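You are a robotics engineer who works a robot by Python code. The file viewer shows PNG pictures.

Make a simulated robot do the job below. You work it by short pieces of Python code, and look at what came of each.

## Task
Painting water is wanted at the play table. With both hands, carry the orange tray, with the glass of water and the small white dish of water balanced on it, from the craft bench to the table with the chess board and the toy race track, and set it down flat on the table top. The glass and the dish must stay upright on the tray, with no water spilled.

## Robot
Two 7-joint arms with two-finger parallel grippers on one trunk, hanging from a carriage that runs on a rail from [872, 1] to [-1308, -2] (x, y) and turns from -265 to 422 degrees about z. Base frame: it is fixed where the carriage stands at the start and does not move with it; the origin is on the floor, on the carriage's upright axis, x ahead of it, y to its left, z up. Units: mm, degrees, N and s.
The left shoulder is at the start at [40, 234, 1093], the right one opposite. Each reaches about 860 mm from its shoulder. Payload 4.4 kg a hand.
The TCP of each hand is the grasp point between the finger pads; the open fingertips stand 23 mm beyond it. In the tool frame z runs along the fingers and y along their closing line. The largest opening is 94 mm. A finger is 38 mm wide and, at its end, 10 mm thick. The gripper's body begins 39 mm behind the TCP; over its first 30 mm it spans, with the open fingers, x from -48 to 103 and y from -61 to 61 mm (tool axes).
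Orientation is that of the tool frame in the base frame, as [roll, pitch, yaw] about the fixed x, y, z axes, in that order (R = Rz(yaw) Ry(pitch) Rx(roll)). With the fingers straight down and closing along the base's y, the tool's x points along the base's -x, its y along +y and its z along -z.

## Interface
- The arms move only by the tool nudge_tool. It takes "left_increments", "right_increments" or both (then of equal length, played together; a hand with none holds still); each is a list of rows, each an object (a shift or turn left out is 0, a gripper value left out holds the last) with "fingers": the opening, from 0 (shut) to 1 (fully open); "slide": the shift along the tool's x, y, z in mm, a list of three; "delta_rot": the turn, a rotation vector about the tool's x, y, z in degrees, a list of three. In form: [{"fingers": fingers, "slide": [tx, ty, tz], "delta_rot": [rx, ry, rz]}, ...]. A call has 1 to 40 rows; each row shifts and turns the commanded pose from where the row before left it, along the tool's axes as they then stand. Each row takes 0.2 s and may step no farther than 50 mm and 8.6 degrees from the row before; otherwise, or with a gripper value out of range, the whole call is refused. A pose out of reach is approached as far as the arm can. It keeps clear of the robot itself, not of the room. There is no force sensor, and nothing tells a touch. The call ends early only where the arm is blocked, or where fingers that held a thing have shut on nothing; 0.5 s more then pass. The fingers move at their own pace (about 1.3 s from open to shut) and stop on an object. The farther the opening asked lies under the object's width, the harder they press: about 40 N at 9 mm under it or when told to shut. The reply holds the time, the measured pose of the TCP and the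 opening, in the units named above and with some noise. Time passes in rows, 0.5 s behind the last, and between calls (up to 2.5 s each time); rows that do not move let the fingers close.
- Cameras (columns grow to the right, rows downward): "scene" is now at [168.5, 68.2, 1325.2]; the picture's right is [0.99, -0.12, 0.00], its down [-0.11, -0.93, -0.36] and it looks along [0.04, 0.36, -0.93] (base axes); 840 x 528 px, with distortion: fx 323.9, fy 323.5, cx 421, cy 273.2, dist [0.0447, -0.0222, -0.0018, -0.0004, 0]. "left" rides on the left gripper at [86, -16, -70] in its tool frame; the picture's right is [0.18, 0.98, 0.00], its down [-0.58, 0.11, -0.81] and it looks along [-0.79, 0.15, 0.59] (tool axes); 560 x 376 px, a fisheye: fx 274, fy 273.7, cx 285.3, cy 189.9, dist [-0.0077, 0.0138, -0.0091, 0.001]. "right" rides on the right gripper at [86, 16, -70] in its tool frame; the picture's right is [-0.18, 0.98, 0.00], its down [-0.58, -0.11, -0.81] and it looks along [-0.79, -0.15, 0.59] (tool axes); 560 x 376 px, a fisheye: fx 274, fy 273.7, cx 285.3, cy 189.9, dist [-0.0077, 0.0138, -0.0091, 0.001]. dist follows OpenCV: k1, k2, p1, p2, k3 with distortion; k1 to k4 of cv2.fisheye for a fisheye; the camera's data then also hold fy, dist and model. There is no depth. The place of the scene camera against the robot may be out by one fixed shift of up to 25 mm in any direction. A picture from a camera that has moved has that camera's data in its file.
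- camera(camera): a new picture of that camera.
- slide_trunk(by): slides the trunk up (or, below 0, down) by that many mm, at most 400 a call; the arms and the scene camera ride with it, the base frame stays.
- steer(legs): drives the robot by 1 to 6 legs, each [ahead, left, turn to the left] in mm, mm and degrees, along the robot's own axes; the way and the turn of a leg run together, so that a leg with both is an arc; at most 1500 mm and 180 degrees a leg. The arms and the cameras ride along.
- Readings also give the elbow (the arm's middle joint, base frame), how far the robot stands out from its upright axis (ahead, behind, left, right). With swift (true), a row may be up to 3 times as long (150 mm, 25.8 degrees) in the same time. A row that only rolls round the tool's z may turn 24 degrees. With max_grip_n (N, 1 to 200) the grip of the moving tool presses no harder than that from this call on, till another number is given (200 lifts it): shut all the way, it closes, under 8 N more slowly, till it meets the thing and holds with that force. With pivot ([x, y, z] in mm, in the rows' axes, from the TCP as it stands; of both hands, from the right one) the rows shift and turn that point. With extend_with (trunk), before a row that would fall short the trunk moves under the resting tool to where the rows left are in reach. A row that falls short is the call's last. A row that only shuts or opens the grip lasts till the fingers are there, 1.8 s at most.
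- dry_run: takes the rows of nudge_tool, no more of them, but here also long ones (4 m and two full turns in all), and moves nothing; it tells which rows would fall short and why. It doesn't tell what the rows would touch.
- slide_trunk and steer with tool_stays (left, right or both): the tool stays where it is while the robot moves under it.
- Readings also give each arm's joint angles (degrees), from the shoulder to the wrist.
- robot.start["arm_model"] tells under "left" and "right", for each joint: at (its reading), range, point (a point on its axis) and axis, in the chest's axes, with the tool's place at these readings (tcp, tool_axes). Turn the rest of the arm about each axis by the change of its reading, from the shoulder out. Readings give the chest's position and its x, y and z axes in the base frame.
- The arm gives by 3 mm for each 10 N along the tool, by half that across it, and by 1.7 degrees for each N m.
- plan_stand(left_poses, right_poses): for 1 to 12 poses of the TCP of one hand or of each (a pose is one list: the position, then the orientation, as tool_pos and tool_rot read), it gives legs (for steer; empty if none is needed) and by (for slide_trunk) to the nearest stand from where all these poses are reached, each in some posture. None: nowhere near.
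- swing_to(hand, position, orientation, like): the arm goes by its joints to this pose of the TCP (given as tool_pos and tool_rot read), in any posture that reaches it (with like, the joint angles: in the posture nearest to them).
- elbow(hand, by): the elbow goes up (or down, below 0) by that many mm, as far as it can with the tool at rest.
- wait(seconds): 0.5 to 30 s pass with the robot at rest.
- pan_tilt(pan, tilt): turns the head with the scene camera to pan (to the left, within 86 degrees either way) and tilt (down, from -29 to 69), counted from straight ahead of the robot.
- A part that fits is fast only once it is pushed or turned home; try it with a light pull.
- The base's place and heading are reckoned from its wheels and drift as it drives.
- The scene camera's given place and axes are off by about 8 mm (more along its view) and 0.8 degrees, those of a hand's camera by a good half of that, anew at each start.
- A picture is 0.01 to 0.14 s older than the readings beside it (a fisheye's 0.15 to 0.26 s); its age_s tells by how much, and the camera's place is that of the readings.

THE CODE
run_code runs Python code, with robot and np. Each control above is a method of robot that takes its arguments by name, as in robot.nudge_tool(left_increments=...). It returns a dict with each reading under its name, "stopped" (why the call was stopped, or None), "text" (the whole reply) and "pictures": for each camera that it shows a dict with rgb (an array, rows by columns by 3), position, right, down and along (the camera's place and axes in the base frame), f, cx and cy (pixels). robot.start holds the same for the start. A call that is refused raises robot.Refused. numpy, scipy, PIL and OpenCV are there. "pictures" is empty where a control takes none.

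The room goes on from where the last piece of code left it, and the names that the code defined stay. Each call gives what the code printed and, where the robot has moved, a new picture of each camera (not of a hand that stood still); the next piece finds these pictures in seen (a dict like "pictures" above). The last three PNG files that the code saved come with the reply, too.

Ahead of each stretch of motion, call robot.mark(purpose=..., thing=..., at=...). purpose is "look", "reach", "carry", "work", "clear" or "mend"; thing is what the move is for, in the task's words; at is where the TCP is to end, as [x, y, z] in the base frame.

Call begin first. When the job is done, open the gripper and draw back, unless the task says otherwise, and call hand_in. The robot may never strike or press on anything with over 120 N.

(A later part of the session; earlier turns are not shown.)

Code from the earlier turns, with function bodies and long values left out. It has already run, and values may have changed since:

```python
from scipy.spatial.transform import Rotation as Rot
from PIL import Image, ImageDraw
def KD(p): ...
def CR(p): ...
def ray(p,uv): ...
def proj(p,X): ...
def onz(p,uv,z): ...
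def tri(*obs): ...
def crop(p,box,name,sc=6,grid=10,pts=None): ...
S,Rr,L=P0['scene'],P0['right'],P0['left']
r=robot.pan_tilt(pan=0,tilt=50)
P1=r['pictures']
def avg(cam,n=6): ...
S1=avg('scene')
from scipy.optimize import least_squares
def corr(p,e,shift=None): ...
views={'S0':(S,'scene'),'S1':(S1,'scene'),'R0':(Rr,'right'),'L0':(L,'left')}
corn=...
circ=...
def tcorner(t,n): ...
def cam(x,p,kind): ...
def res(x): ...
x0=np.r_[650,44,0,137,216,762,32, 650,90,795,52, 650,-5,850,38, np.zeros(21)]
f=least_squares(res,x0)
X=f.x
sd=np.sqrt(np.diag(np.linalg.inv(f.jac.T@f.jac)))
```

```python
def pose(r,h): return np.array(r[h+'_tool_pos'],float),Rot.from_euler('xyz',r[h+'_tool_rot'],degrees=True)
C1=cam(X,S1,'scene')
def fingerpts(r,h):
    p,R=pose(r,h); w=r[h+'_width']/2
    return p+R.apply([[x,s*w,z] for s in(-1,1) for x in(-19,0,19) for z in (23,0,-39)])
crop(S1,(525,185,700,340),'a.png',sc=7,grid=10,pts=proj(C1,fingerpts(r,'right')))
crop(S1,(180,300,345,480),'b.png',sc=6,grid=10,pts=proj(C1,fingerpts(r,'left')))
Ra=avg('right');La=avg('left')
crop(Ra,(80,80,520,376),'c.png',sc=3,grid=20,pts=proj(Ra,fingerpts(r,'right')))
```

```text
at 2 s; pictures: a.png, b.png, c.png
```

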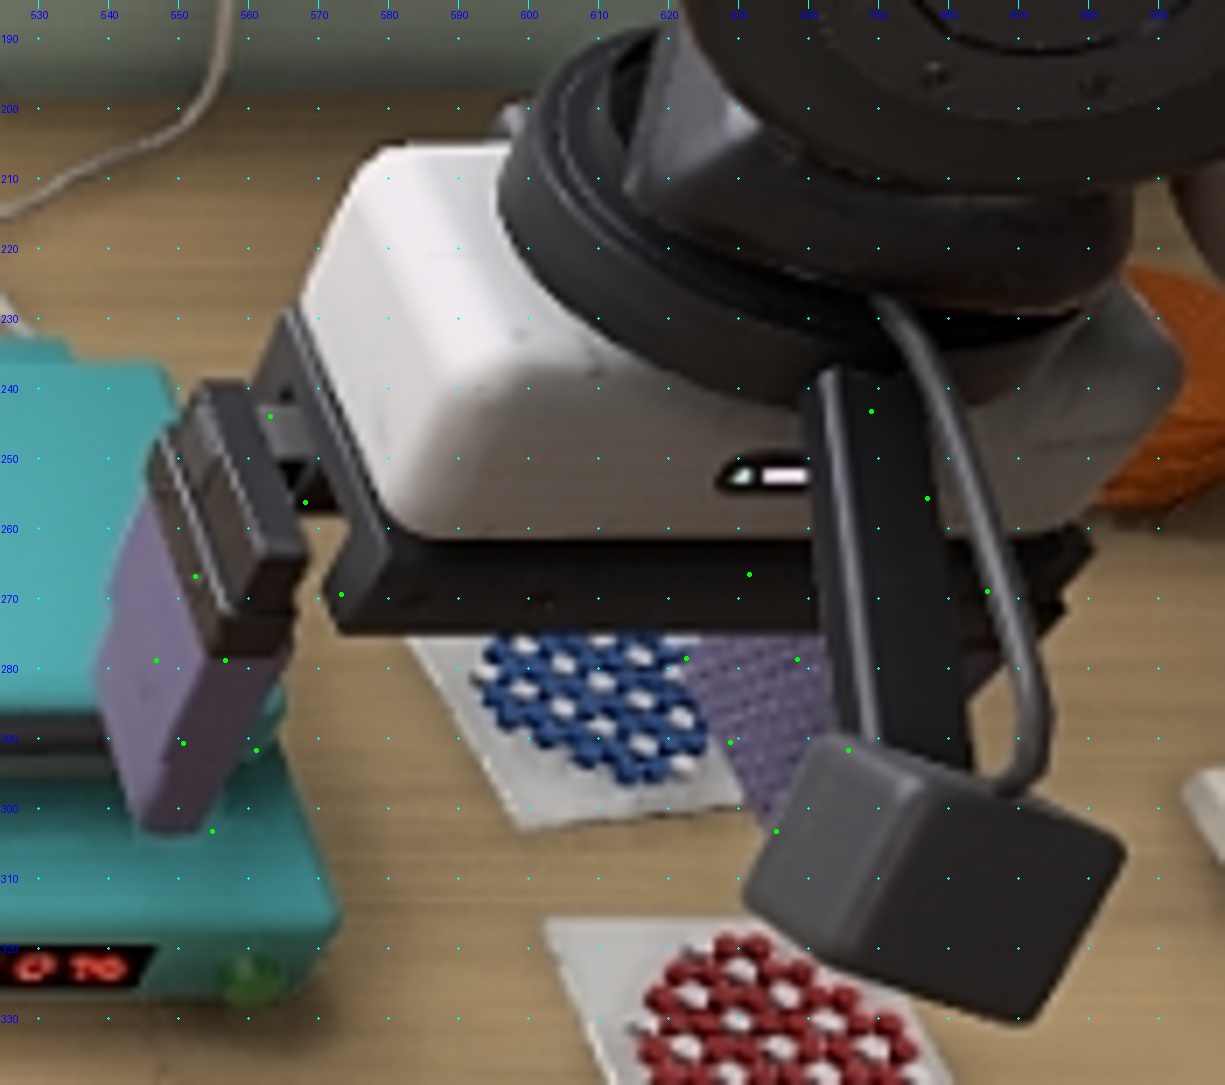

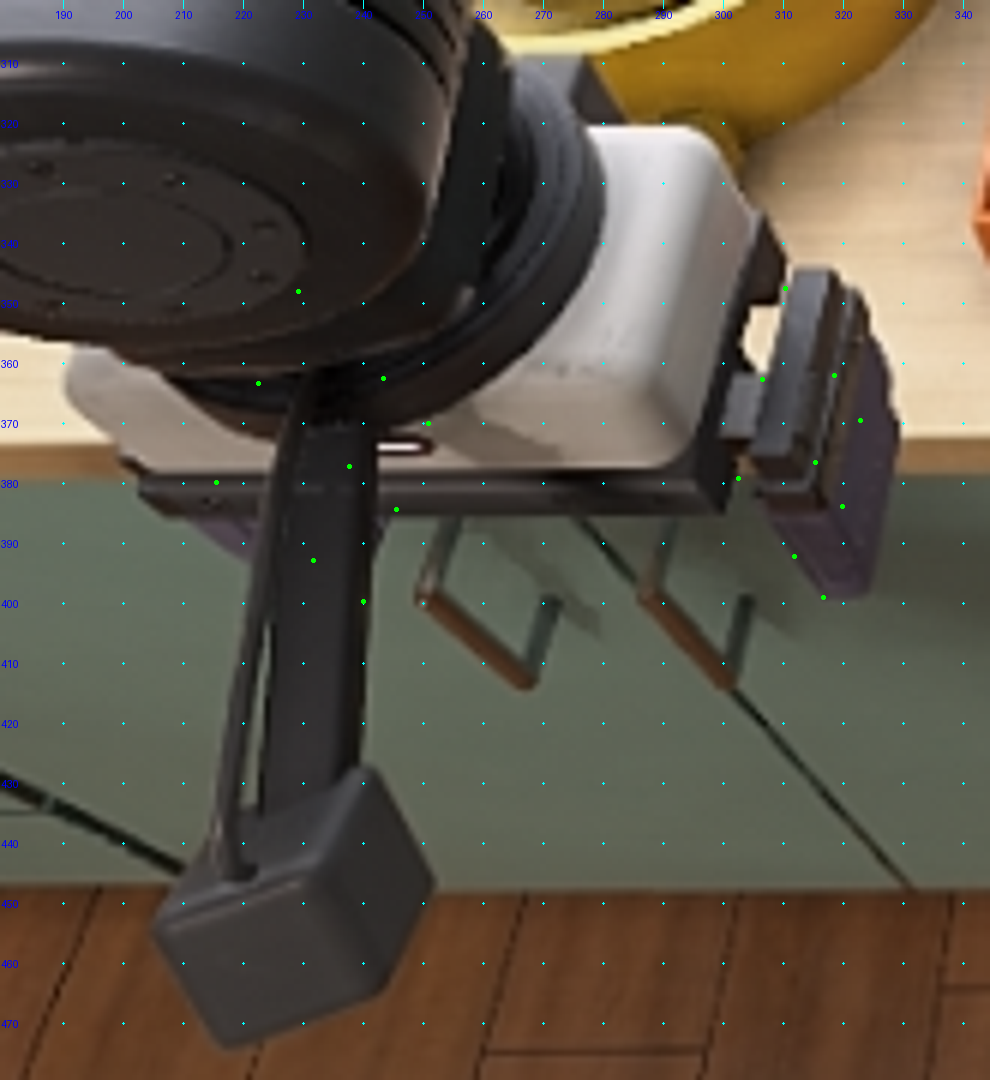

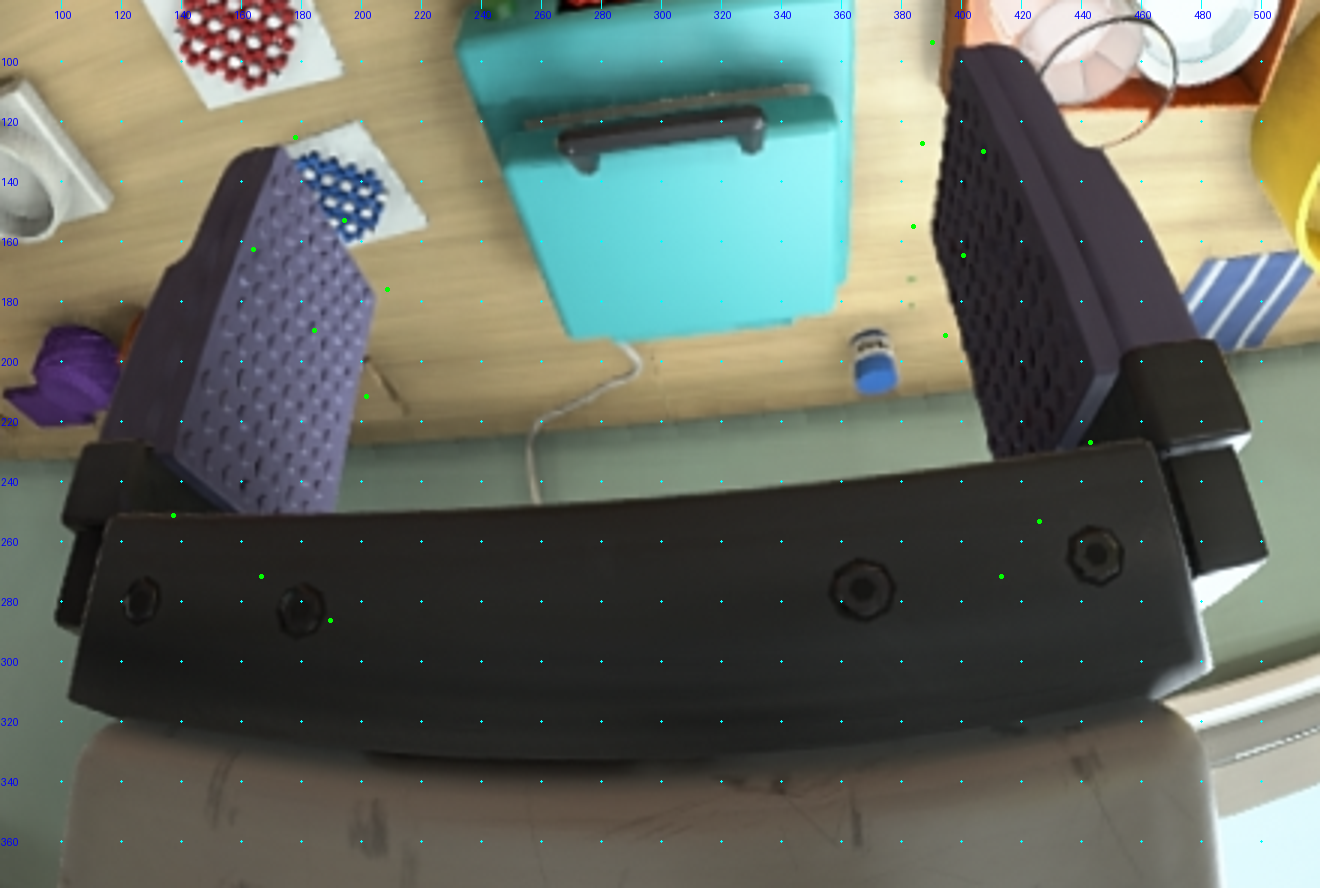

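```python
def multi(items,name,sc=8,grid=5):
    ims=[]
    for it in items:
        crop(it[0],it[1],'_t.jpg',sc=sc,grid=grid,pts=it[2] if len(it)>2 else None); ims.append(Image.open('_t.jpg').copy())
    W=sum(i.width for i in ims);H=max(i.height for i in ims);o=Image.new('RGB',(W,H));x=0
    for i in ims:o.paste(i,(x,0));x+=i.width
    o.save(name)
CRa,CLa=cam(X,Ra,'right'),cam(X,La,'left')
pr,pl=proj(CRa,fingerpts(r,'right')),proj(CLa,fingerpts(r,'left'))
multi([(Ra,(95,115,215,265),pr),(Ra,(380,85,505,240),pr)],'a.png',sc=6,grid=10)
multi([(La,(90,85,200,240),pl),(La,(350,115,465,265),pl)],'b.png',sc=6,grid=10)
crop(S,(535,185,725,335),'c.png',sc=7,pts=proj(cam(X,S,'scene'),fingerpts(r,'left')))
```

```text
at 2 s; pictures: a.png, b.png, c.png
```

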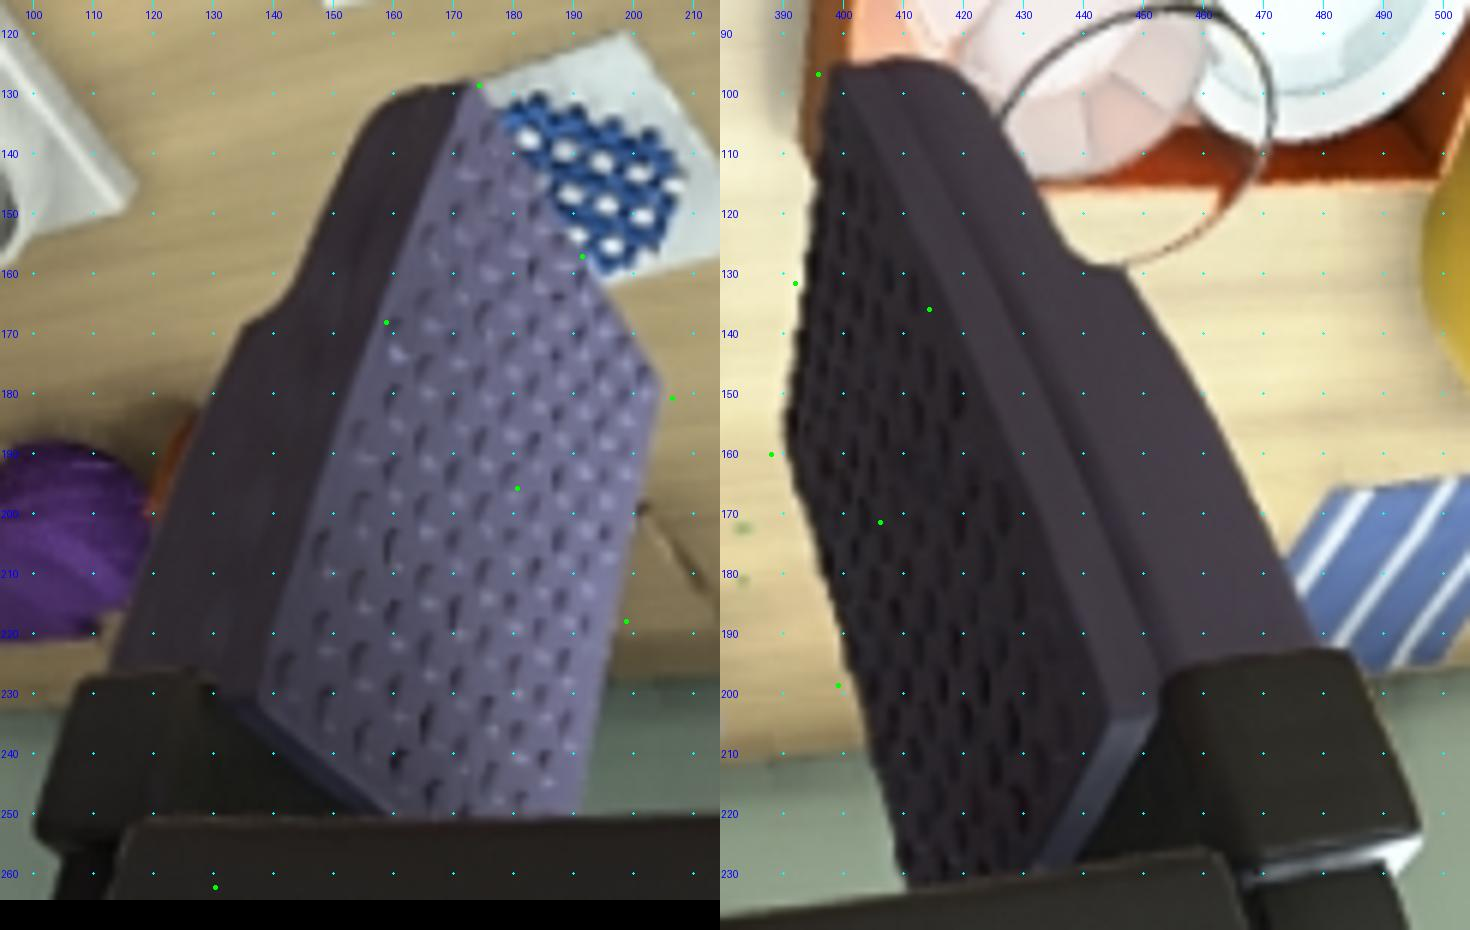

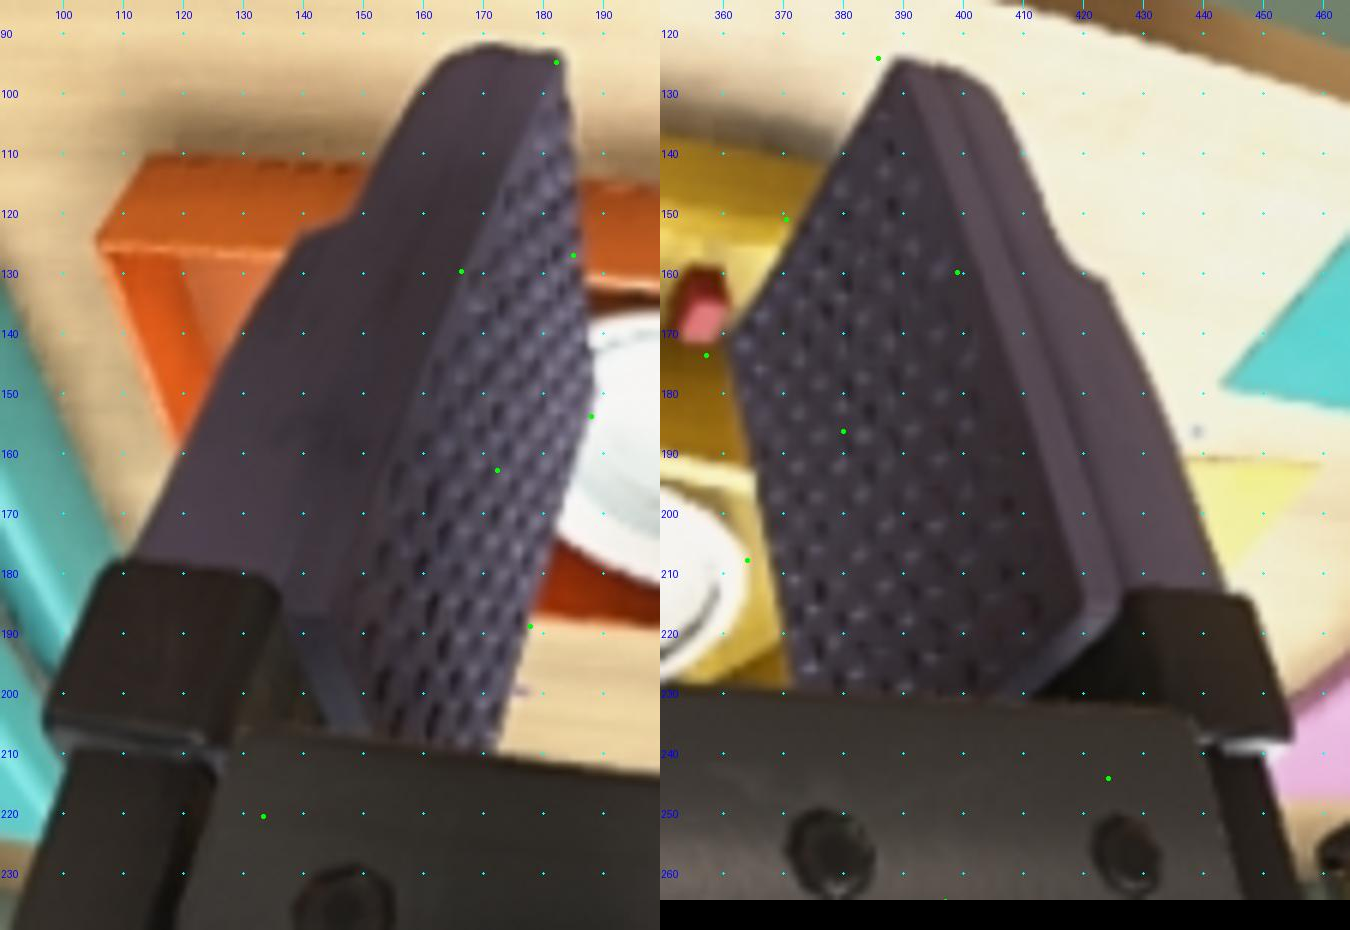

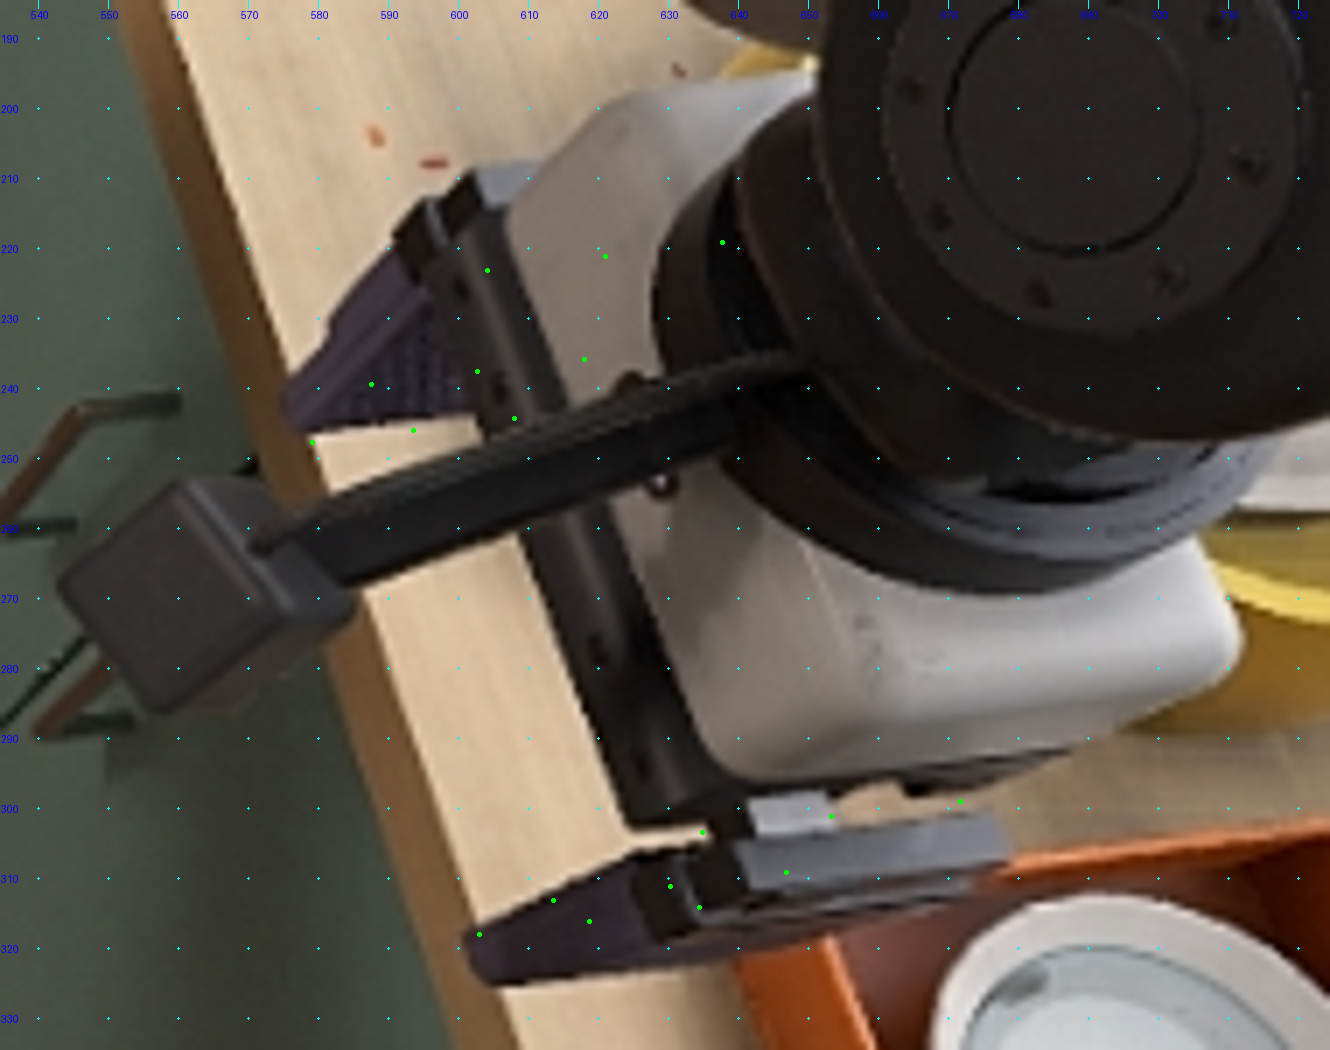

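```python
r0=r
# (view, hand, kind, side, uv)
G=[('R0','right','tn',-1,(173.3,127.7)),('R0','right','tf',-1,(204.8,178.5)),('R0','right','bn',-1,(137.3,231.5)),('R0','right','rail',-1,(115,251)),
('R0','right','tn',1,(397.7,95.3)),('R0','right','tf',1,(390,157)),('R0','right','bn',1,(444.7,204)),('R0','right','rail',1,(463,225.3)),
('L0','left','tn',-1,(183.3,92.7)),('L0','left','tf',-1,(188.7,150)),('L0','left','bn',-1,(144,187)),('L0','left','rail',-1,(129,205)),
('L0','left','tn',1,(388.7,123.7)),('L0','left','tf',1,(360.7,171.3)),('L0','left','bn',1,(420.5,217.5)),('L0','left','rail',1,(438.5,233)),
('S0','left','tn',1,(578,246.5)),('S0','left','tn',-1,(601,318)),('S0','left','rail',-1,(624,303)),
('S1','right','tn',1,(552.7,303.5)),('S1','right','rail',1,(573,275)),('S1','left','tn',-1,(317.5,399)),('S1','left','rail',-1,(300.3,385))]
def gp(g,kind,s,w):
    xw,zt,zb,rx,ry,rz,dw=g
    return {'tn':[xw,s*(w+dw),zt],'tf':[-xw,s*(w+dw),zt],'bn':[xw,s*(w+dw),zb],'rail':[rx,s*ry,rz]}[kind]
def res2(x):
    out=list(res(x[:36])); g=x[36:43]; C={k:cam(x,*v) for k,v in views.items()}
    for v,h,k,s,uv in G:
        p,R=pose(r0,h); out+=list((proj(C[v],p+R.apply(gp(g,k,s,47)))[0]-uv)/0.8)
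    out+=[(g[0]-19)/1,(g[1]-23)/.5,g[6]/.5]
    return np.array(out)
f=least_squares(res2,np.r_[X[:36],19,23,-28,27,42,-42,0]); X=f.x; sd=np.sqrt(np.diag(np.linalg.inv(f.jac.T@f.jac)))
print(X[:7],sd[:7]);print(X[7:11],X[11:15]);print(X[15:24],X[24:30],X[30:36],X[36:]);print(f.cost,np.abs(f.fun).max())
C0,C1,CRa,CLa=[cam(X,*views[k]) for k in('S0','S1','R0','L0')]
print('press base',[onz(C1,uv,X[5]).round() for uv in[(476,326)]],tri((C1,(478,316)),(CRa,(363,76))),tri((C1,(485,287)),(CRa,(357,113))),tri((C1,(505,282)),(CRa,(332,119))))
print('spinner',[onz(C1,uv,X[5]).round() for uv in[(342.5,283),(337,299),(325,313),(305,323)]])
for z in (820,840,860): print(z,[onz(C1,uv,z).round() for uv in[(336.5,257),(328,282),(310,299),(285,307)]],[onz(CLa,uv,z).round() for uv in[(261,220),(285,201),(330,190)]])
```

```text
[651.16  41.01   0.09 137.54 218.03 760.92  33.83] [1.66 0.6  0.14 0.84 0.82 2.01 0.65]
[650.95  86.11 789.26  54.53] [651.54 -14.15 855.3   38.87]
[  3.27   2.41 -11.85   0.39  -0.42   0.05   4.68 -12.05  16.7 ] [-0.5   2.91 -3.81 -0.05 -0.08 -0.05] [-0.31 -1.71  5.79  0.11  0.02 -0.27] [ 18.33  23.05 -28.24  25.98  46.86 -39.2    0.65]
24.77066654590638 1.6924731625064098
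press base [array([ 627., -130.,  761.])] (array([ 627.7, -130.4,  797.7]), [0.8, 0.8]) (array([ 675. , -146. ,  829.9]), [4.6, 4.6]) (array([ 672.2, -184.5,  845.8]), [7.5, 7.5])
spinner [array([747., 181., 761.]), array([699., 186., 761.]), array([661., 207., 761.]), array([635., 245., 761.])]
820 [array([778., 189., 820.]), array([703., 195., 820.]), array([657., 224., 820.]), array([637., 270., 820.])] [array([755., 185., 820.]), array([687., 216., 820.]), array([645., 278., 820.])]
840 [array([760., 182., 840.]), array([687., 187., 840.]), array([642., 215., 840.]), array([623., 260., 840.])] [array([720., 182., 840.]), array([657., 210., 840.]), array([619., 267., 840.])]
860 [array([741., 174., 860.]), array([671., 179., 860.]), array([628., 206., 860.]), array([609., 250., 860.])] [array([685., 179., 860.]), array([628., 205., 860.]), array([593., 257., 860.])]
at 2 s; pictures: none, as the robot has not moved
```

```python
p,R=pose(r0,'left')
for uv in [(263,308),(277,308),(285,320)]:
    o,d=ray(C1,uv); o=R.inv().apply(o-p); d=R.inv().apply(d); print('connector',o+d*(-48-o[0])/d[0])
def box(x,y,z,st=2.):
    g=[np.linspace(a,b,max(2,int((b-a)/st)+1)) for a,b in(x,y,z)]
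    M=np.array(np.meshgrid(*g,indexing='ij')).reshape(3,-1).T
    m=np.zeros(len(M),bool)
    for i,(a,b) in enumerate((x,y,z)): m|=np.isclose(M[:,i],a)|np.isclose(M[:,i],b)
    return M[m]
BODY=np.vstack([box((-27,27),(-47,47),(-100,-39),3),box((-48,-27),(-16,16),(-95,-45),3),box((64,108),(-38,38),(-95,-48),4)])
def Rg(side,tilt):
    # side=+1: left hand leaning to +y; camera (tool x) on the upper, inward side
    t=np.radians(tilt); z=np.array([0,-side*np.sin(t),-np.cos(t)]); x=np.array([0,-side*np.cos(t),np.sin(t)])
    return Rot.from_matrix(np.c_[x,np.cross(z,x),z])
def dcyl(Q,c,r,ztop):
    a=np.hypot(Q[:,0]-c[0],Q[:,1]-c[1])-r; b=Q[:,2]-ztop
    return np.where((a>0)&(b>0),np.hypot(a,b),np.maximum(a,b)).min()
def dbox(Q,lo,hi):
    return np.linalg.norm(np.maximum(0,np.maximum(np.array(lo)-Q,Q-np.array(hi))),axis=1).min()
ztop=X[5]+X[6]
def grasp(side,wallx,tilt,d,gap):
    t=np.radians(tilt); yin=X[1]+side*(X[4]/2-3.5)
    low=np.array([wallx,yin-side*(gap+d*np.tan(t)),ztop-d]); R=Rg(side,tilt)
    return low-R.apply([-19,0,23]),R
def clear(p,R,op=16):
    F=np.vstack([box((-19,19),(op/2,op/2+10),(0,23)),box((-19,19),(op/2,op/2+14),(-39,0))]);F=np.vstack([F,F*[1,-1,1]])
    F=p+R.apply(F);B=p+R.apply(BODY)
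    return dict(f_dish=dcyl(F,X[7:9],X[10],X[9]+1),f_glass=dcyl(F,X[11:13],39,X[13]),b_glass=dcyl(B,X[11:13],40,X[13]+1),b_spin=dcyl(B,(755,305),124,830),
      b_press=min(dbox(B,(625,-330,760),(900,-128,800)),dbox(B,(670,-330,760),(900,-143,833)),dbox(B,(655,-300,760),(690,-180,862))))
for side,wx in((1,X[0]-X[3]/2+1.7),(-1,X[0]+X[3]/2-1.7)):
  for tilt in (20,25,30,35,40,45):
    for d in (18,22):
        p,R=grasp(side,wx,tilt,d,3); print(side,tilt,d,p.round(1),{k:round(float(v),1) for k,v in clear(p,R,12).items()})
```

```text
connector [-48.     1.71 -79.6 ]
connector [-48.   -14.03 -79.51]
connector [-48.   -14.76 -53.99]
1 20 18 [584.1 127.  804.9] {'f_dish': -0.9, 'f_glass': 87.4, 'b_glass': 38.5, 'b_spin': 60.9, 'b_press': 190.9}
1 20 22 [584.1 125.5 800.9] {'f_dish': -1.9, 'f_glass': 86.0, 'b_glass': 34.5, 'b_spin': 60.9, 'b_press': 187.8}
1 25 18 [584.1 127.6 805.6] {'f_dish': 0.1, 'f_glass': 86.8, 'b_glass': 49.2, 'b_spin': 56.9, 'b_press': 201.7}
1 25 22 [584.1 125.8 801.6] {'f_dish': -1.6, 'f_glass': 85.1, 'b_glass': 45.0, 'b_spin': 56.9, 'b_press': 198.2}
1 30 18 [584.1 128.2 806.2] {'f_dish': 1.3, 'f_glass': 86.4, 'b_glass': 59.6, 'b_spin': 52.7, 'b_press': 212.6}
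1 30 22 [584.1 125.9 802.2] {'f_dish': -0.9, 'f_glass': 84.3, 'b_glass': 55.1, 'b_spin': 52.7, 'b_press': 208.7}
1 35 18 [584.1 128.6 806.5] {'f_dish': 2.1, 'f_glass': 86.0, 'b_glass': 69.6, 'b_spin': 48.1, 'b_press': 223.3}
1 35 22 [584.1 125.8 802.5] {'f_dish': -0.3, 'f_glass': 83.5, 'b_glass': 64.9, 'b_spin': 48.1, 'b_press': 219.0}
1 40 18 [584.1 128.7 806.6] {'f_dish': 2.4, 'f_glass': 85.6, 'b_glass': 79.2, 'b_spin': 43.1, 'b_press': 233.8}
1 40 22 [584.1 125.3 802.6] {'f_dish': -0.2, 'f_glass': 82.5, 'b_glass': 74.1, 'b_spin': 43.1, 'b_press': 228.9}
1 45 18 [584.1 128.4 806.4] {'f_dish': 2.3, 'f_glass': 85.0, 'b_glass': 88.3, 'b_spin': 37.8, 'b_press': 243.7}
1 45 22 [584.1 124.4 802.4] {'f_dish': -0.4, 'f_glass': 81.4, 'b_glass': 82.7, 'b_spin': 37.8, 'b_press': 238.3}
-1 20 18 [718.2 -45.  804.9] {'f_dish': 62.6, 'f_glass': 9.5, 'b_glass': -7.6, 'b_spin': 152.0, 'b_press': 34.5}
-1 20 22 [718.2 -43.5 800.9] {'f_dish': 61.3, 'f_glass': 9.1, 'b_glass': -10.6, 'b_spin': 149.1, 'b_press': 34.5}
-1 25 18 [718.2 -45.6 805.6] {'f_dish': 62.2, 'f_glass': 9.8, 'b_glass': -5.2, 'b_spin': 162.5, 'b_press': 28.7}
-1 25 22 [718.2 -43.7 801.6] {'f_dish': 60.4, 'f_glass': 9.3, 'b_glass': -8.7, 'b_spin': 159.2, 'b_press': 28.7}
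-1 30 18 [718.2 -46.2 806.2] {'f_dish': 61.9, 'f_glass': 10.2, 'b_glass': -3.5, 'b_spin': 173.2, 'b_press': 22.5}
-1 30 22 [718.2 -43.8 802.2] {'f_dish': 59.6, 'f_glass': 9.5, 'b_glass': -6.9, 'b_spin': 169.4, 'b_press': 22.5}
-1 35 18 [718.2 -46.5 806.5] {'f_dish': 61.9, 'f_glass': 10.6, 'b_glass': -1.9, 'b_spin': 183.8, 'b_press': 15.8}
-1 35 22 [718.2 -43.7 802.5] {'f_dish': 59.0, 'f_glass': 9.7, 'b_glass': -4.3, 'b_spin': 179.6, 'b_press': 15.8}
-1 40 18 [718.2 -46.6 806.6] {'f_dish': 61.9, 'f_glass': 11.0, 'b_glass': 1.8, 'b_spin': 194.3, 'b_press': 8.8}
-1 40 22 [718.2 -43.3 802.6] {'f_dish': 58.3, 'f_glass': 9.9, 'b_glass': -1.1, 'b_spin': 189.5, 'b_press': 8.9}
-1 45 18 [718.2 -46.3 806.4] {'f_dish': 61.8, 'f_glass': 11.3, 'b_glass': 5.2, 'b_spin': 204.2, 'b_press': 2.2}
-1 45 22 [718.2 -42.3 802.4] {'f_dish': 57.5, 'f_glass': 10.0, 'b_glass': 1.6, 'b_spin': 198.9, 'b_press': 1.8}
at 2 s; pictures: none, as the robot has not moved
```

```python
xn,xf=X[0]-X[3]/2+1.7,X[0]+X[3]/2-1.7
for tilt in (45,50,55,60):
    for d in (16,18,20):
        p,R=grasp(-1,xn,tilt,d,4); print('R',tilt,d,p.round(1),{k:round(float(v),1) for k,v in clear(p,R,18).items()})
for tilt in (25,30,35,40):
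    for yl in (38,44,50):
        R=Rg(1,tilt); p=np.array([xf,yl,ztop-23])-R.apply([-19,0,23]); print('L',tilt,yl,p.round(1),{k:round(float(v),1) for k,v in clear(p,R,18).items()})
AM=robot.start['arm_model']
def fk(h,q):
    m=AM[h]; T=np.eye(4); pts=[]
    for i in range(7):
        a=np.array(m['axis'][i]);a=a/np.linalg.norm(a);c=np.array(m['point'][i]); pts.append(T[:3,:3]@c+T[:3,3])
        Rm=Rot.from_rotvec(a*np.radians(q[i]-m['at'][i])).as_matrix(); E=np.eye(4);E[:3,:3]=Rm;E[:3,3]=c-Rm@c; T=T@E
    return T[:3,:3]@m['tcp']+T[:3,3],Rot.from_matrix(T[:3,:3]@np.array(m['tool_axes']).T),np.array(pts)
def ik(h,p,R,q0):
    lo,hi=np.array(AM[h]['range']).T; q0=np.clip(q0,lo+.01,hi-.01)
    def e(q):
        a,b,_=fk(h,q); return np.r_[a-p,np.degrees((b*R.inv()).as_rotvec())*5,(q-q0)*.05]
    s=least_squares(e,q0,bounds=(lo,hi)); return s.x,np.abs(s.fun[:6]).max()
GR=grasp(-1,xn,52,18,4); RL=Rg(1,35); GL=(np.array([xf,42,ztop-23])-RL.apply([-19,0,23]),RL)
for fw in (60,100,140):
    for h,(pg,Rgq) in(('left',GL),('right',GR)):
        q=np.array(AM[h]['at']);p0,R0,_=fk(h,q); pt=pg-[fw,0,1093.4]
        for s_ in np.linspace(0,1,15)[1:]:
            q,er=ik(h,p0+(pt-p0)*s_,Rot.from_rotvec((Rgq*R0.inv()).as_rotvec()*s_)*R0,q)
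        print(fw,h,q.round(),round(er,2),(fk(h,q)[2][3]+[fw,0,1093]).round())
```

```text
R 45 16 [584.1 -47.3 808.4] {'f_dish': 61.7, 'f_glass': 9.6, 'b_glass': 6.4, 'b_spin': 230.9, 'b_press': 29.1}
R 45 18 [584.1 -45.3 806.4] {'f_dish': 59.4, 'f_glass': 8.9, 'b_glass': 4.6, 'b_spin': 228.5, 'b_press': 29.1}
R 45 20 [584.1 -43.3 804.4] {'f_dish': 57.2, 'f_glass': 8.2, 'b_glass': 2.9, 'b_spin': 226.0, 'b_press': 29.1}
R 50 16 [584.1 -46.8 808.1] {'f_dish': 61.7, 'f_glass': 9.5, 'b_glass': 9.6, 'b_spin': 240.0, 'b_press': 27.0}
R 50 18 [584.1 -44.5 806.1] {'f_dish': 59.1, 'f_glass': 9.0, 'b_glass': 7.5, 'b_spin': 237.2, 'b_press': 27.0}
R 50 20 [584.1 -42.1 804.1] {'f_dish': 56.5, 'f_glass': 8.1, 'b_glass': 5.3, 'b_spin': 234.4, 'b_press': 27.0}
R 55 16 [584.1 -45.6 807.5] {'f_dish': 61.3, 'f_glass': 9.5, 'b_glass': 12.1, 'b_spin': 248.2, 'b_press': 25.5}
R 55 18 [584.1 -42.7 805.5] {'f_dish': 58.3, 'f_glass': 8.8, 'b_glass': 9.5, 'b_spin': 245.0, 'b_press': 25.5}
R 55 20 [584.1 -39.9 803.5] {'f_dish': 55.2, 'f_glass': 7.9, 'b_glass': 6.9, 'b_spin': 241.8, 'b_press': 25.5}
R 60 16 [584.1 -43.2 806.7] {'f_dish': 60.2, 'f_glass': 9.5, 'b_glass': 13.4, 'b_spin': 255.2, 'b_press': 21.2}
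R 60 18 [584.1 -39.7 804.7] {'f_dish': 56.6, 'f_glass': 8.3, 'b_glass': 10.2, 'b_spin': 251.4, 'b_press': 21.3}
R 60 20 [584.1 -36.3 802.7] {'f_dish': 53.0, 'f_glass': 7.2, 'b_glass': 7.1, 'b_spin': 247.7, 'b_press': 21.2}
L 25 38 [718.2  30.5 800.6] {'f_dish': 4.7, 'f_glass': 11.9, 'b_glass': 1.6, 'b_spin': 77.0, 'b_press': 111.4}
L 25 44 [718.2  36.5 800.6] {'f_dish': 2.4, 'f_glass': 14.3, 'b_glass': 7.0, 'b_spin': 71.6, 'b_press': 116.6}
L 25 50 [718.2  42.5 800.6] {'f_dish': 1.0, 'f_glass': 17.2, 'b_glass': 12.5, 'b_spin': 66.2, 'b_press': 121.9}
L 30 38 [718.2  33.  801.2] {'f_dish': 3.2, 'f_glass': 12.4, 'b_glass': 7.6, 'b_spin': 66.9, 'b_press': 124.1}
L 30 44 [718.2  39.  801.2] {'f_dish': 1.4, 'f_glass': 15.0, 'b_glass': 13.1, 'b_spin': 61.6, 'b_press': 129.3}
L 30 50 [718.2  45.  801.2] {'f_dish': 0.1, 'f_glass': 18.0, 'b_glass': 18.4, 'b_spin': 56.4, 'b_press': 134.6}
L 35 38 [718.2  35.6 801.5] {'f_dish': 1.9, 'f_glass': 13.1, 'b_glass': 13.8, 'b_spin': 57.1, 'b_press': 136.8}
L 35 44 [718.2  41.6 801.5] {'f_dish': 0.3, 'f_glass': 15.8, 'b_glass': 19.4, 'b_spin': 51.6, 'b_press': 142.0}
L 35 50 [718.2  47.6 801.5] {'f_dish': -0.6, 'f_glass': 19.0, 'b_glass': 22.3, 'b_spin': 46.3, 'b_press': 147.3}
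L 40 38 [718.2  38.2 801.6] {'f_dish': 0.7, 'f_glass': 14.0, 'b_glass': 20.1, 'b_spin': 48.1, 'b_press': 149.4}
L 40 44 [718.2  44.2 801.6] {'f_dish': -0.9, 'f_glass': 16.8, 'b_glass': 25.0, 'b_spin': 42.5, 'b_press': 154.6}
L 40 50 [718.2  50.2 801.6] {'f_dish': -1.2, 'f_glass': 20.2, 'b_glass': 27.3, 'b_spin': 36.9, 'b_press': 159.9}
60 left [ 60.  12. -52.  57.  78. -77. 120.] 0.01 [430. 287. 921.]
60 right [ 49.  32. -61.  94.  93. -57. 132.] 0.01 [ 361. -411.  888.]
100 left [ 55.  17. -52.  71.  76. -78. 128.] 0.0 [451. 318. 899.]
100 right [ 47.  36. -62. 103.  89. -54. 138.] 0.01 [ 384. -430.  885.]
140 left [ 51.  20. -52.  82.  75. -78. 135.] 0.0 [472. 342. 882.]
140 right [ 45.  39. -63. 111.  84. -52. 144.] 0.01 [ 408. -446.  882.]
at 2 s; pictures: none, as the robot has not moved
```

```python
robot.mark(purpose="reach",thing="orange tray",at=[718,34,803])
r=robot.steer(legs=[[100,0,0]]); print(r['text'])
S2=avg('scene'); R2=avg('right',3); L2=avg('left',3)
names=[a+b+c for a in 'NF' for b in 'LR' for c in 'tb']
def traypts(x): return np.array([tcorner(x[:7],n) for n in names])
def show(p,kind,name,x=None,m=15,sc=None,extra=None):
    x=X if x is None else x
    P=traypts(x) if extra is None else np.vstack([traypts(x),extra])
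    uv=proj(cam(x,p,kind),P); H,W=p['rgb'].shape[:2]
    b=(max(0,int(uv[:,0].min())-m),max(0,int(uv[:,1].min())-m),min(W,int(uv[:,0].max())+m),min(H,int(uv[:,1].max())+m))
    crop(p,b,name,sc=sc or max(2,min(10,1300//(b[2]-b[0]),1100//(b[3]-b[1]))),pts=uv)
show(S2,'scene','a.png');show(R2,'right','b.png');show(L2,'left','c.png')
```

```text
time: 3.7
left_tool_pos: [516.5, 165.5, 989.3]
left_tool_rot: [-179.9, 0.0, 180.0]
left_width: 93.9
left_joint angles: [71.8, 39.2, -57.2, 123.7, 89.5, -115.1, 80.3]
left_elbow: [439.2, 453.1, 1012.5]
right_tool_pos: [598.9, -219.5, 1075.8]
right_tool_rot: [-180.0, -0.1, 180.0]
right_width: 94.2
right_joint angles: [88.2, 42.2, -63.2, 103.9, 95.1, -115.2, 62.5]
right_elbow: [437.6, -464.8, 1098.3]
trunk travel left (down, up): [-230.0, 540.0]
robot x, y, heading: [100.0, 0.2, 0.4]
stands out: [551.0, 94.0, 530.0, 546.0]
chest position: [98.9, 0.6, 1092.9]
chest axes: [[1.0, 0.0, -0.0005], [0.0, 1.0, 0.0], [0.0005, 0.0, 1.0]]
head pan, tilt: [0.0, 50.0]
at 4 s; pictures: scene, right, left, a.png, b.png, c.png
```

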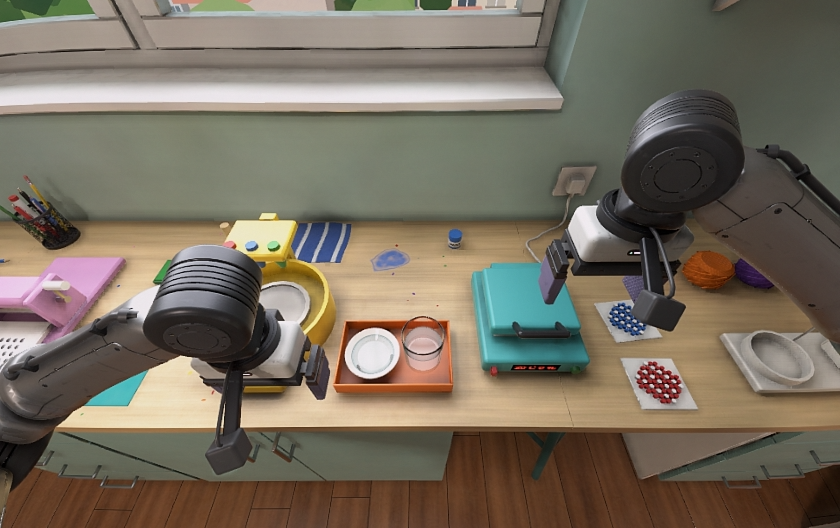

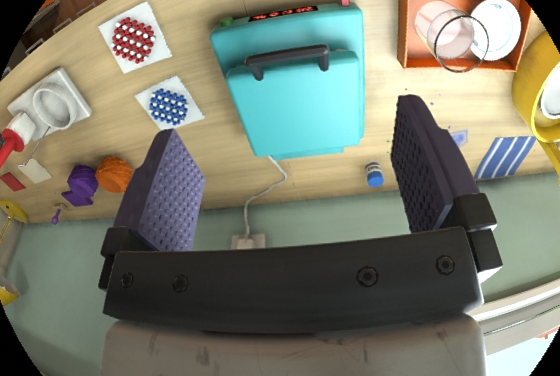

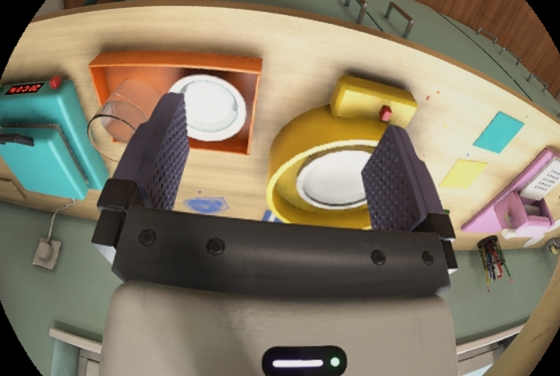

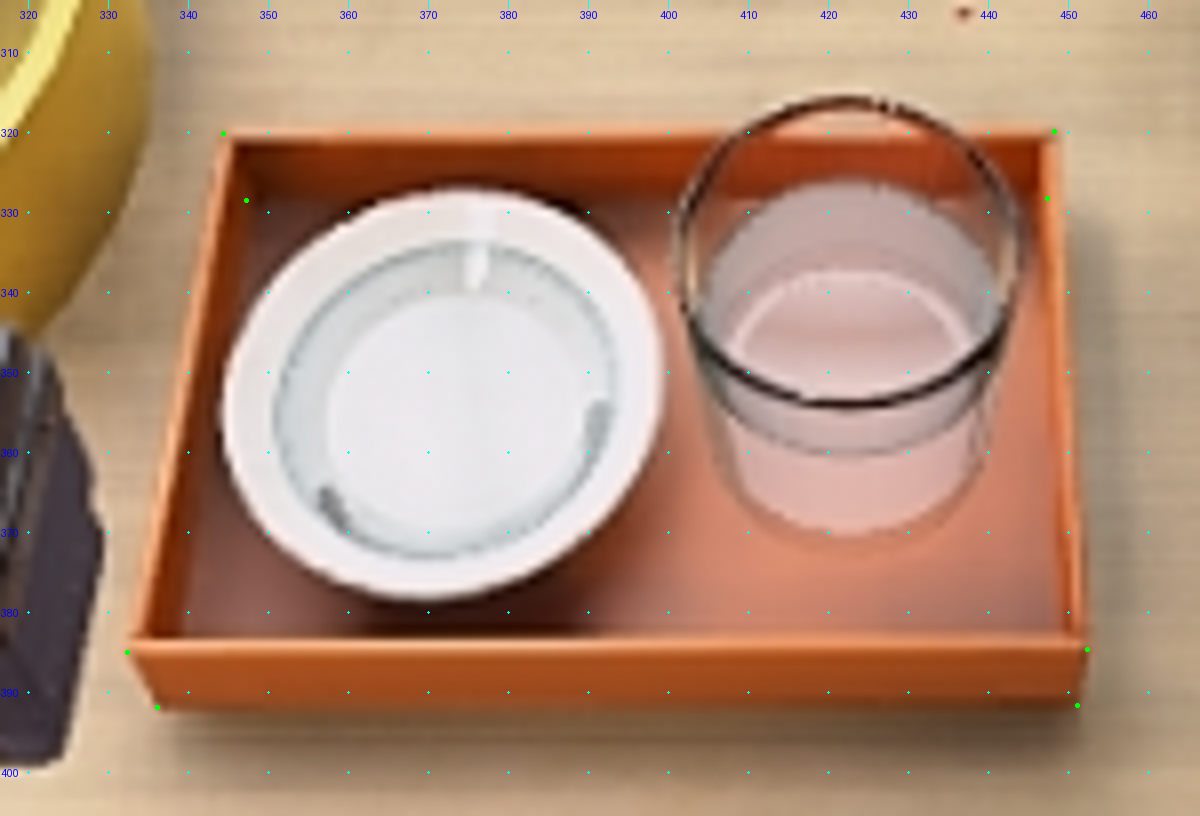

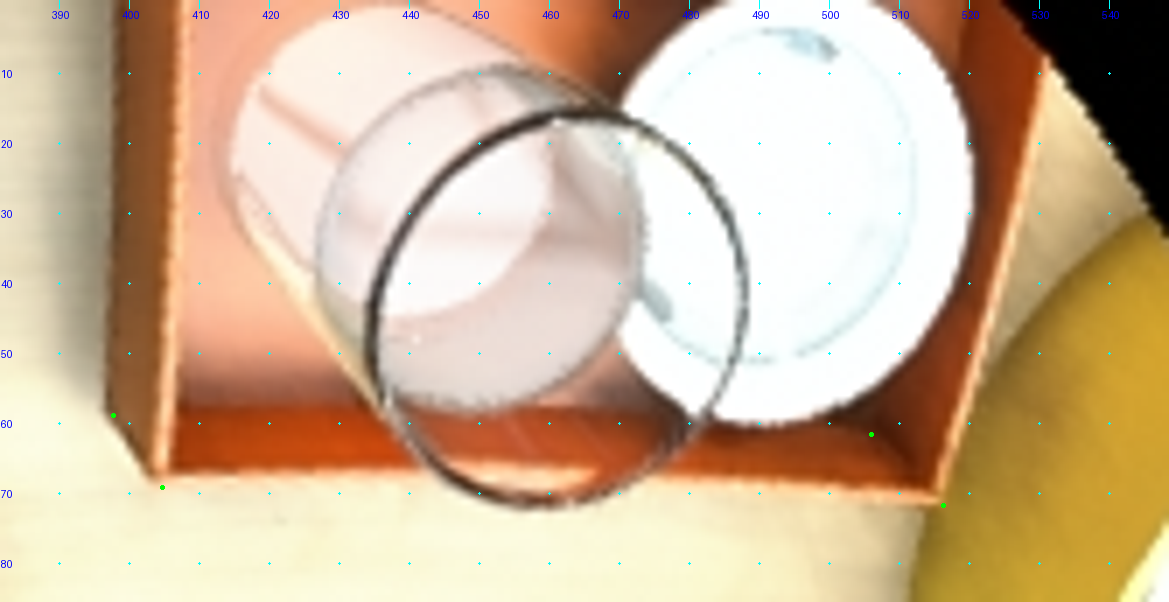

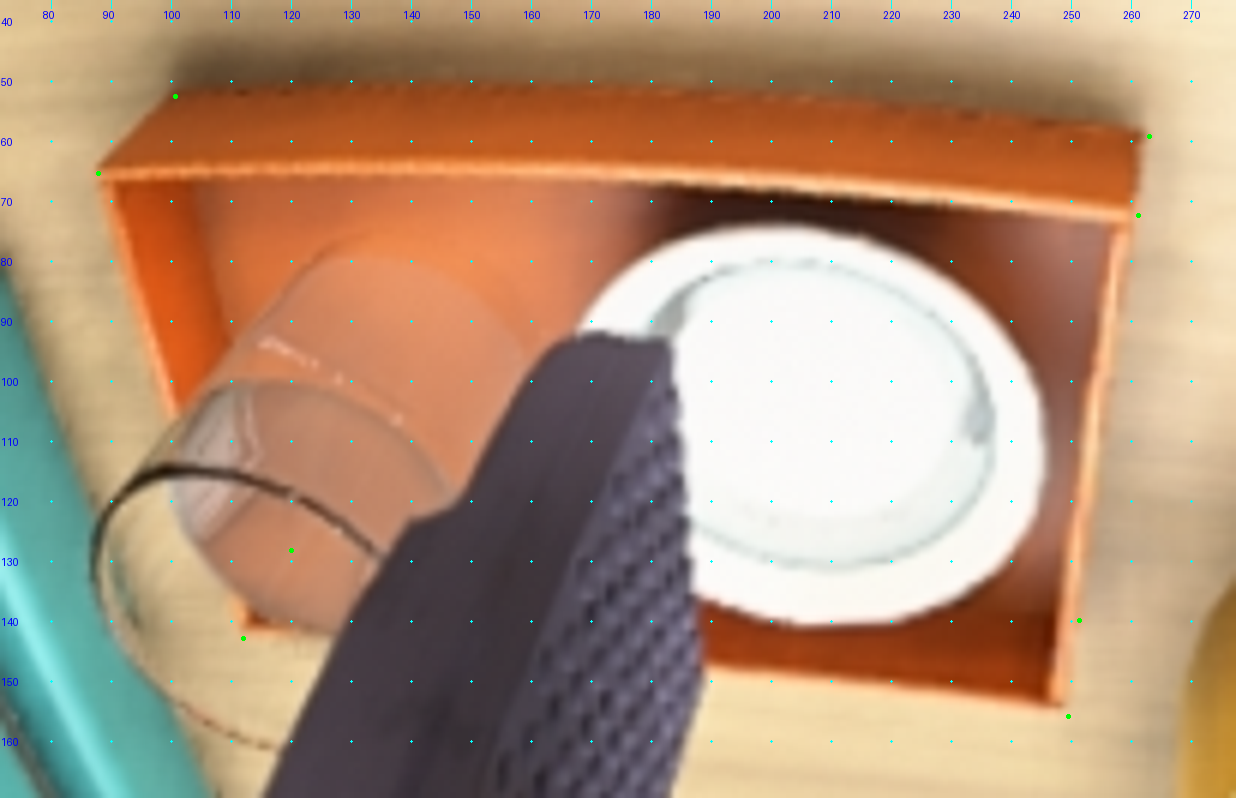

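```python
views.update(S2=(S2,'scene'),R2=(R2,'right'),L2=(L2,'left'))
corn['S2']={'NLt':(332.2,384.8),'NRt':(452.7,384.8),'FLt':(344.2,319.7),'FRt':(448.7,319.7),'NLb':(336,392),'NRb':(451.3,392)}
corn['R2']={'FRt':(403.2,68.5),'FRb':(396.3,58.3),'FLt':(515.8,71.7)}
corn['L2']={'NRt':(87.5,64.7),'NRb':(100.3,52),'NLt':(260.3,71),'NLb':(262,58.2),'FLt':(248.8,154.8),'FRt':(111.7,142)}
circ['dish'].update(S2=[(344,355),(399.3,349),(375.5,326.8),(369.5,378.5)],R2=[(520.6,26),(490,60.3)],L2=[(200,74),(245.7,111),(212,141)])
circ['glass'].update(S2=[(422,316),(422.5,354),(401.5,335),(443.8,335)],R2=[(464,15.7),(487.8,42),(458.5,71.2),(434.7,48)],L2=[(102,114.7),(87.2,130),(117,161)])
f=least_squares(res2,X); X=f.x; print(X[:7],X[7:15],f.cost)
ztop=X[5]+X[6]; xn,xf=X[0]-X[3]/2+1.7,X[0]+X[3]/2-1.7
def mj(s): return s**3*(10-15*s+6*s*s)
def sm(s): return (1-np.cos(np.pi*s))/2
def path(a,b,n,via=None,prof=sm,rs=1.0):
    out=[]; rv=(b[1]*a[1].inv()).as_rotvec()
    for i in range(1,n+1):
        s=prof(i/n)
        p=a[0]+(b[0]-a[0])*s if via is None else (1-s)**2*a[0]+2*s*(1-s)*np.array(via)+s*s*b[0]
        out.append((p,Rot.from_rotvec(rv*prof(min(1,i/n/rs)))*a[1]))
    return out
def rows(a,ps,fing=None):
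    out=[];p,R=a
    for i,(q,Q) in enumerate(ps):
        d={'slide':[float(v) for v in R.inv().apply(q-p)],'delta_rot':[float(v) for v in np.degrees((R.inv()*Q).as_rotvec())]}
        if fing is not None: d['fingers']=float(fing[i] if hasattr(fing,'__len__') else fing)
        out.append(d);p,R=q,Q
    return out
GR=grasp(-1,xn,53,18,4); RL=Rg(1,33); GL=(np.array([xf,36.5,ztop-22])-RL.apply([-19,0,23]),RL)
print(GR[0],clear(*GR,17),GL[0],clear(*GL,15))
PR=(GR[0]+[0,-14,34],GR[1]); PL=(GL[0]+[0,4,38],GL[1])
aL,aR=pose(r,'left'),pose(r,'right')
n=22
pL=path(aL,PL,n,via=PL[0]+[-20,25,110]); pR=path(aR,PR,n,via=PR[0]+[0,-45,110])
for i in range(0,n,3): print(i,pL[i][0].round(),round(min(clear(*pL[i],15).values())),pR[i][0].round(),round(min(clear(*pR[i],17).values())))
rl,rr=rows(aL,pL,15/94),rows(aR,pR,17/94)
print(max(np.linalg.norm(x['delta_rot']) for x in rl+rr))
print(robot.dry_run(left_increments=rl+rows(PL,[GL]),right_increments=rr+rows(PR,[GR]))['text'])
```

```text
[649.45  39.77  -0.11 136.99 217.48 762.33  33.64] [649.37  84.64 790.79  54.26 649.98 -15.13 855.82  38.78] 53.358845963292765
[582.65 -44.52 806.98] {'f_dish': np.float64(58.55694397665431), 'f_glass': np.float64(9.292589397754675), 'b_glass': np.float64(8.731526605301632), 'b_spin': np.float64(243.76930529352177), 'b_press': np.float64(27.510630640516244)} [716.24  33.09 803.6 ] {'f_dish': np.float64(3.7264603865884527), 'f_glass': np.float64(13.608943795389763), 'b_glass': np.float64(10.622339741664554), 'b_spin': np.float64(63.4403857095438), 'b_press': np.float64(131.6164610451894)}
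0 [518. 164. 989.] 189 [ 599. -218. 1075.] 246
3 [544. 150. 983.] 169 [ 596. -202. 1056.] 222
6 [591. 122. 968.] 127 [ 592. -170. 1019.] 175
9 [641.  91. 944.] 82 [ 588. -133.  971.] 117
12 [681.  65. 911.] 47 [ 585. -100.  922.] 62
15 [705.  48. 877.] 15 [583. -76. 879.] 28
18 [714.  40. 851.] 14 [583. -63. 851.] 14
21 [716.  37. 842.] 15 [583. -59. 841.] 12
7.218434699260158
every row is in reach
at 4 s; pictures: scene
```

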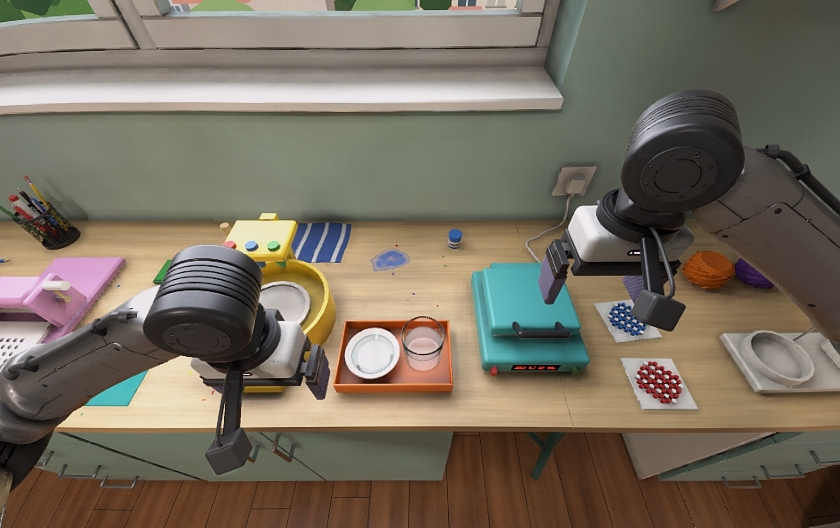

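```python
PR=(GR[0]+[0,-18,38],GR[1]); PL=(GL[0]+[0,7,42],GL[1])
pL=path(aL,PL,n,via=PL[0]+[0,45,125]); pR=path(aR,PR,n,via=PR[0]+[0,-50,110])
rl,rr=rows(aL,pL,15/94),rows(aR,pR,17/94)
robot.mark(purpose="reach",thing="orange tray",at=[float(v) for v in GL[0]])
r=robot.nudge_tool(left_increments=rl,right_increments=rr); print(r['text'])
def err(r,tl,tr):
    for h,t in(('left',tl),('right',tr)):
        p,R=pose(r,h); print(h,'err',(p-t[0]).round(1),np.degrees((R*t[1].inv()).as_rotvec()).round(2),r[h+'_width'])
err(r,PL,PR)
S3=avg('scene',3); R3=avg('right',3); L3=avg('left',3); r3=r
show(S3,'scene','a.png',m=40);show(R3,'right','b.png',m=40);show(L3,'left','c.png',m=40)
```

```text
time: 8.3
left_tool_pos: [718.1, 39.6, 844.2]
left_tool_rot: [179.9, -33.0, -90.2]
left_width: 15.5
left_joint angles: [65.9, 21.4, -66.5, 73.9, 87.8, -72.9, 134.0]
left_elbow: [473.8, 344.1, 958.7]
right_tool_pos: [585.3, -62.6, 847.0]
right_tool_rot: [179.7, -53.0, 90.5]
right_width: 16.7
right_joint angles: [59.5, 41.9, -73.9, 106.3, 99.5, -46.9, 137.9]
right_elbow: [406.1, -464.1, 948.9]
left joints allow a turn about the tool's z of: [300.0, -40.0]
right joints allow a turn about the tool's z of: [30.0, -310.0]
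trunk travel left (down, up): [-230.0, 540.0]
robot x, y, heading: [100.2, 0.2, 0.4]
stands out: [672.0, 94.0, 427.0, 538.0]
chest position: [100.4, -1.0, 1092.9]
chest axes: [[1.0, 0.0, 0.0], [0.0, 1.0, -0.0001], [0.0, 0.0001, 1.0]]
head pan, tilt: [0.0, 50.0]
left err [ 1.9 -0.5 -1.4] [ 0.    0.08 -0.25] 15.5
right err [ 2.6 -0.1  2. ] [ 0.   -0.18  0.26] 16.7
at 8 s; pictures: scene, right, left, a.png, b.png, c.png
```

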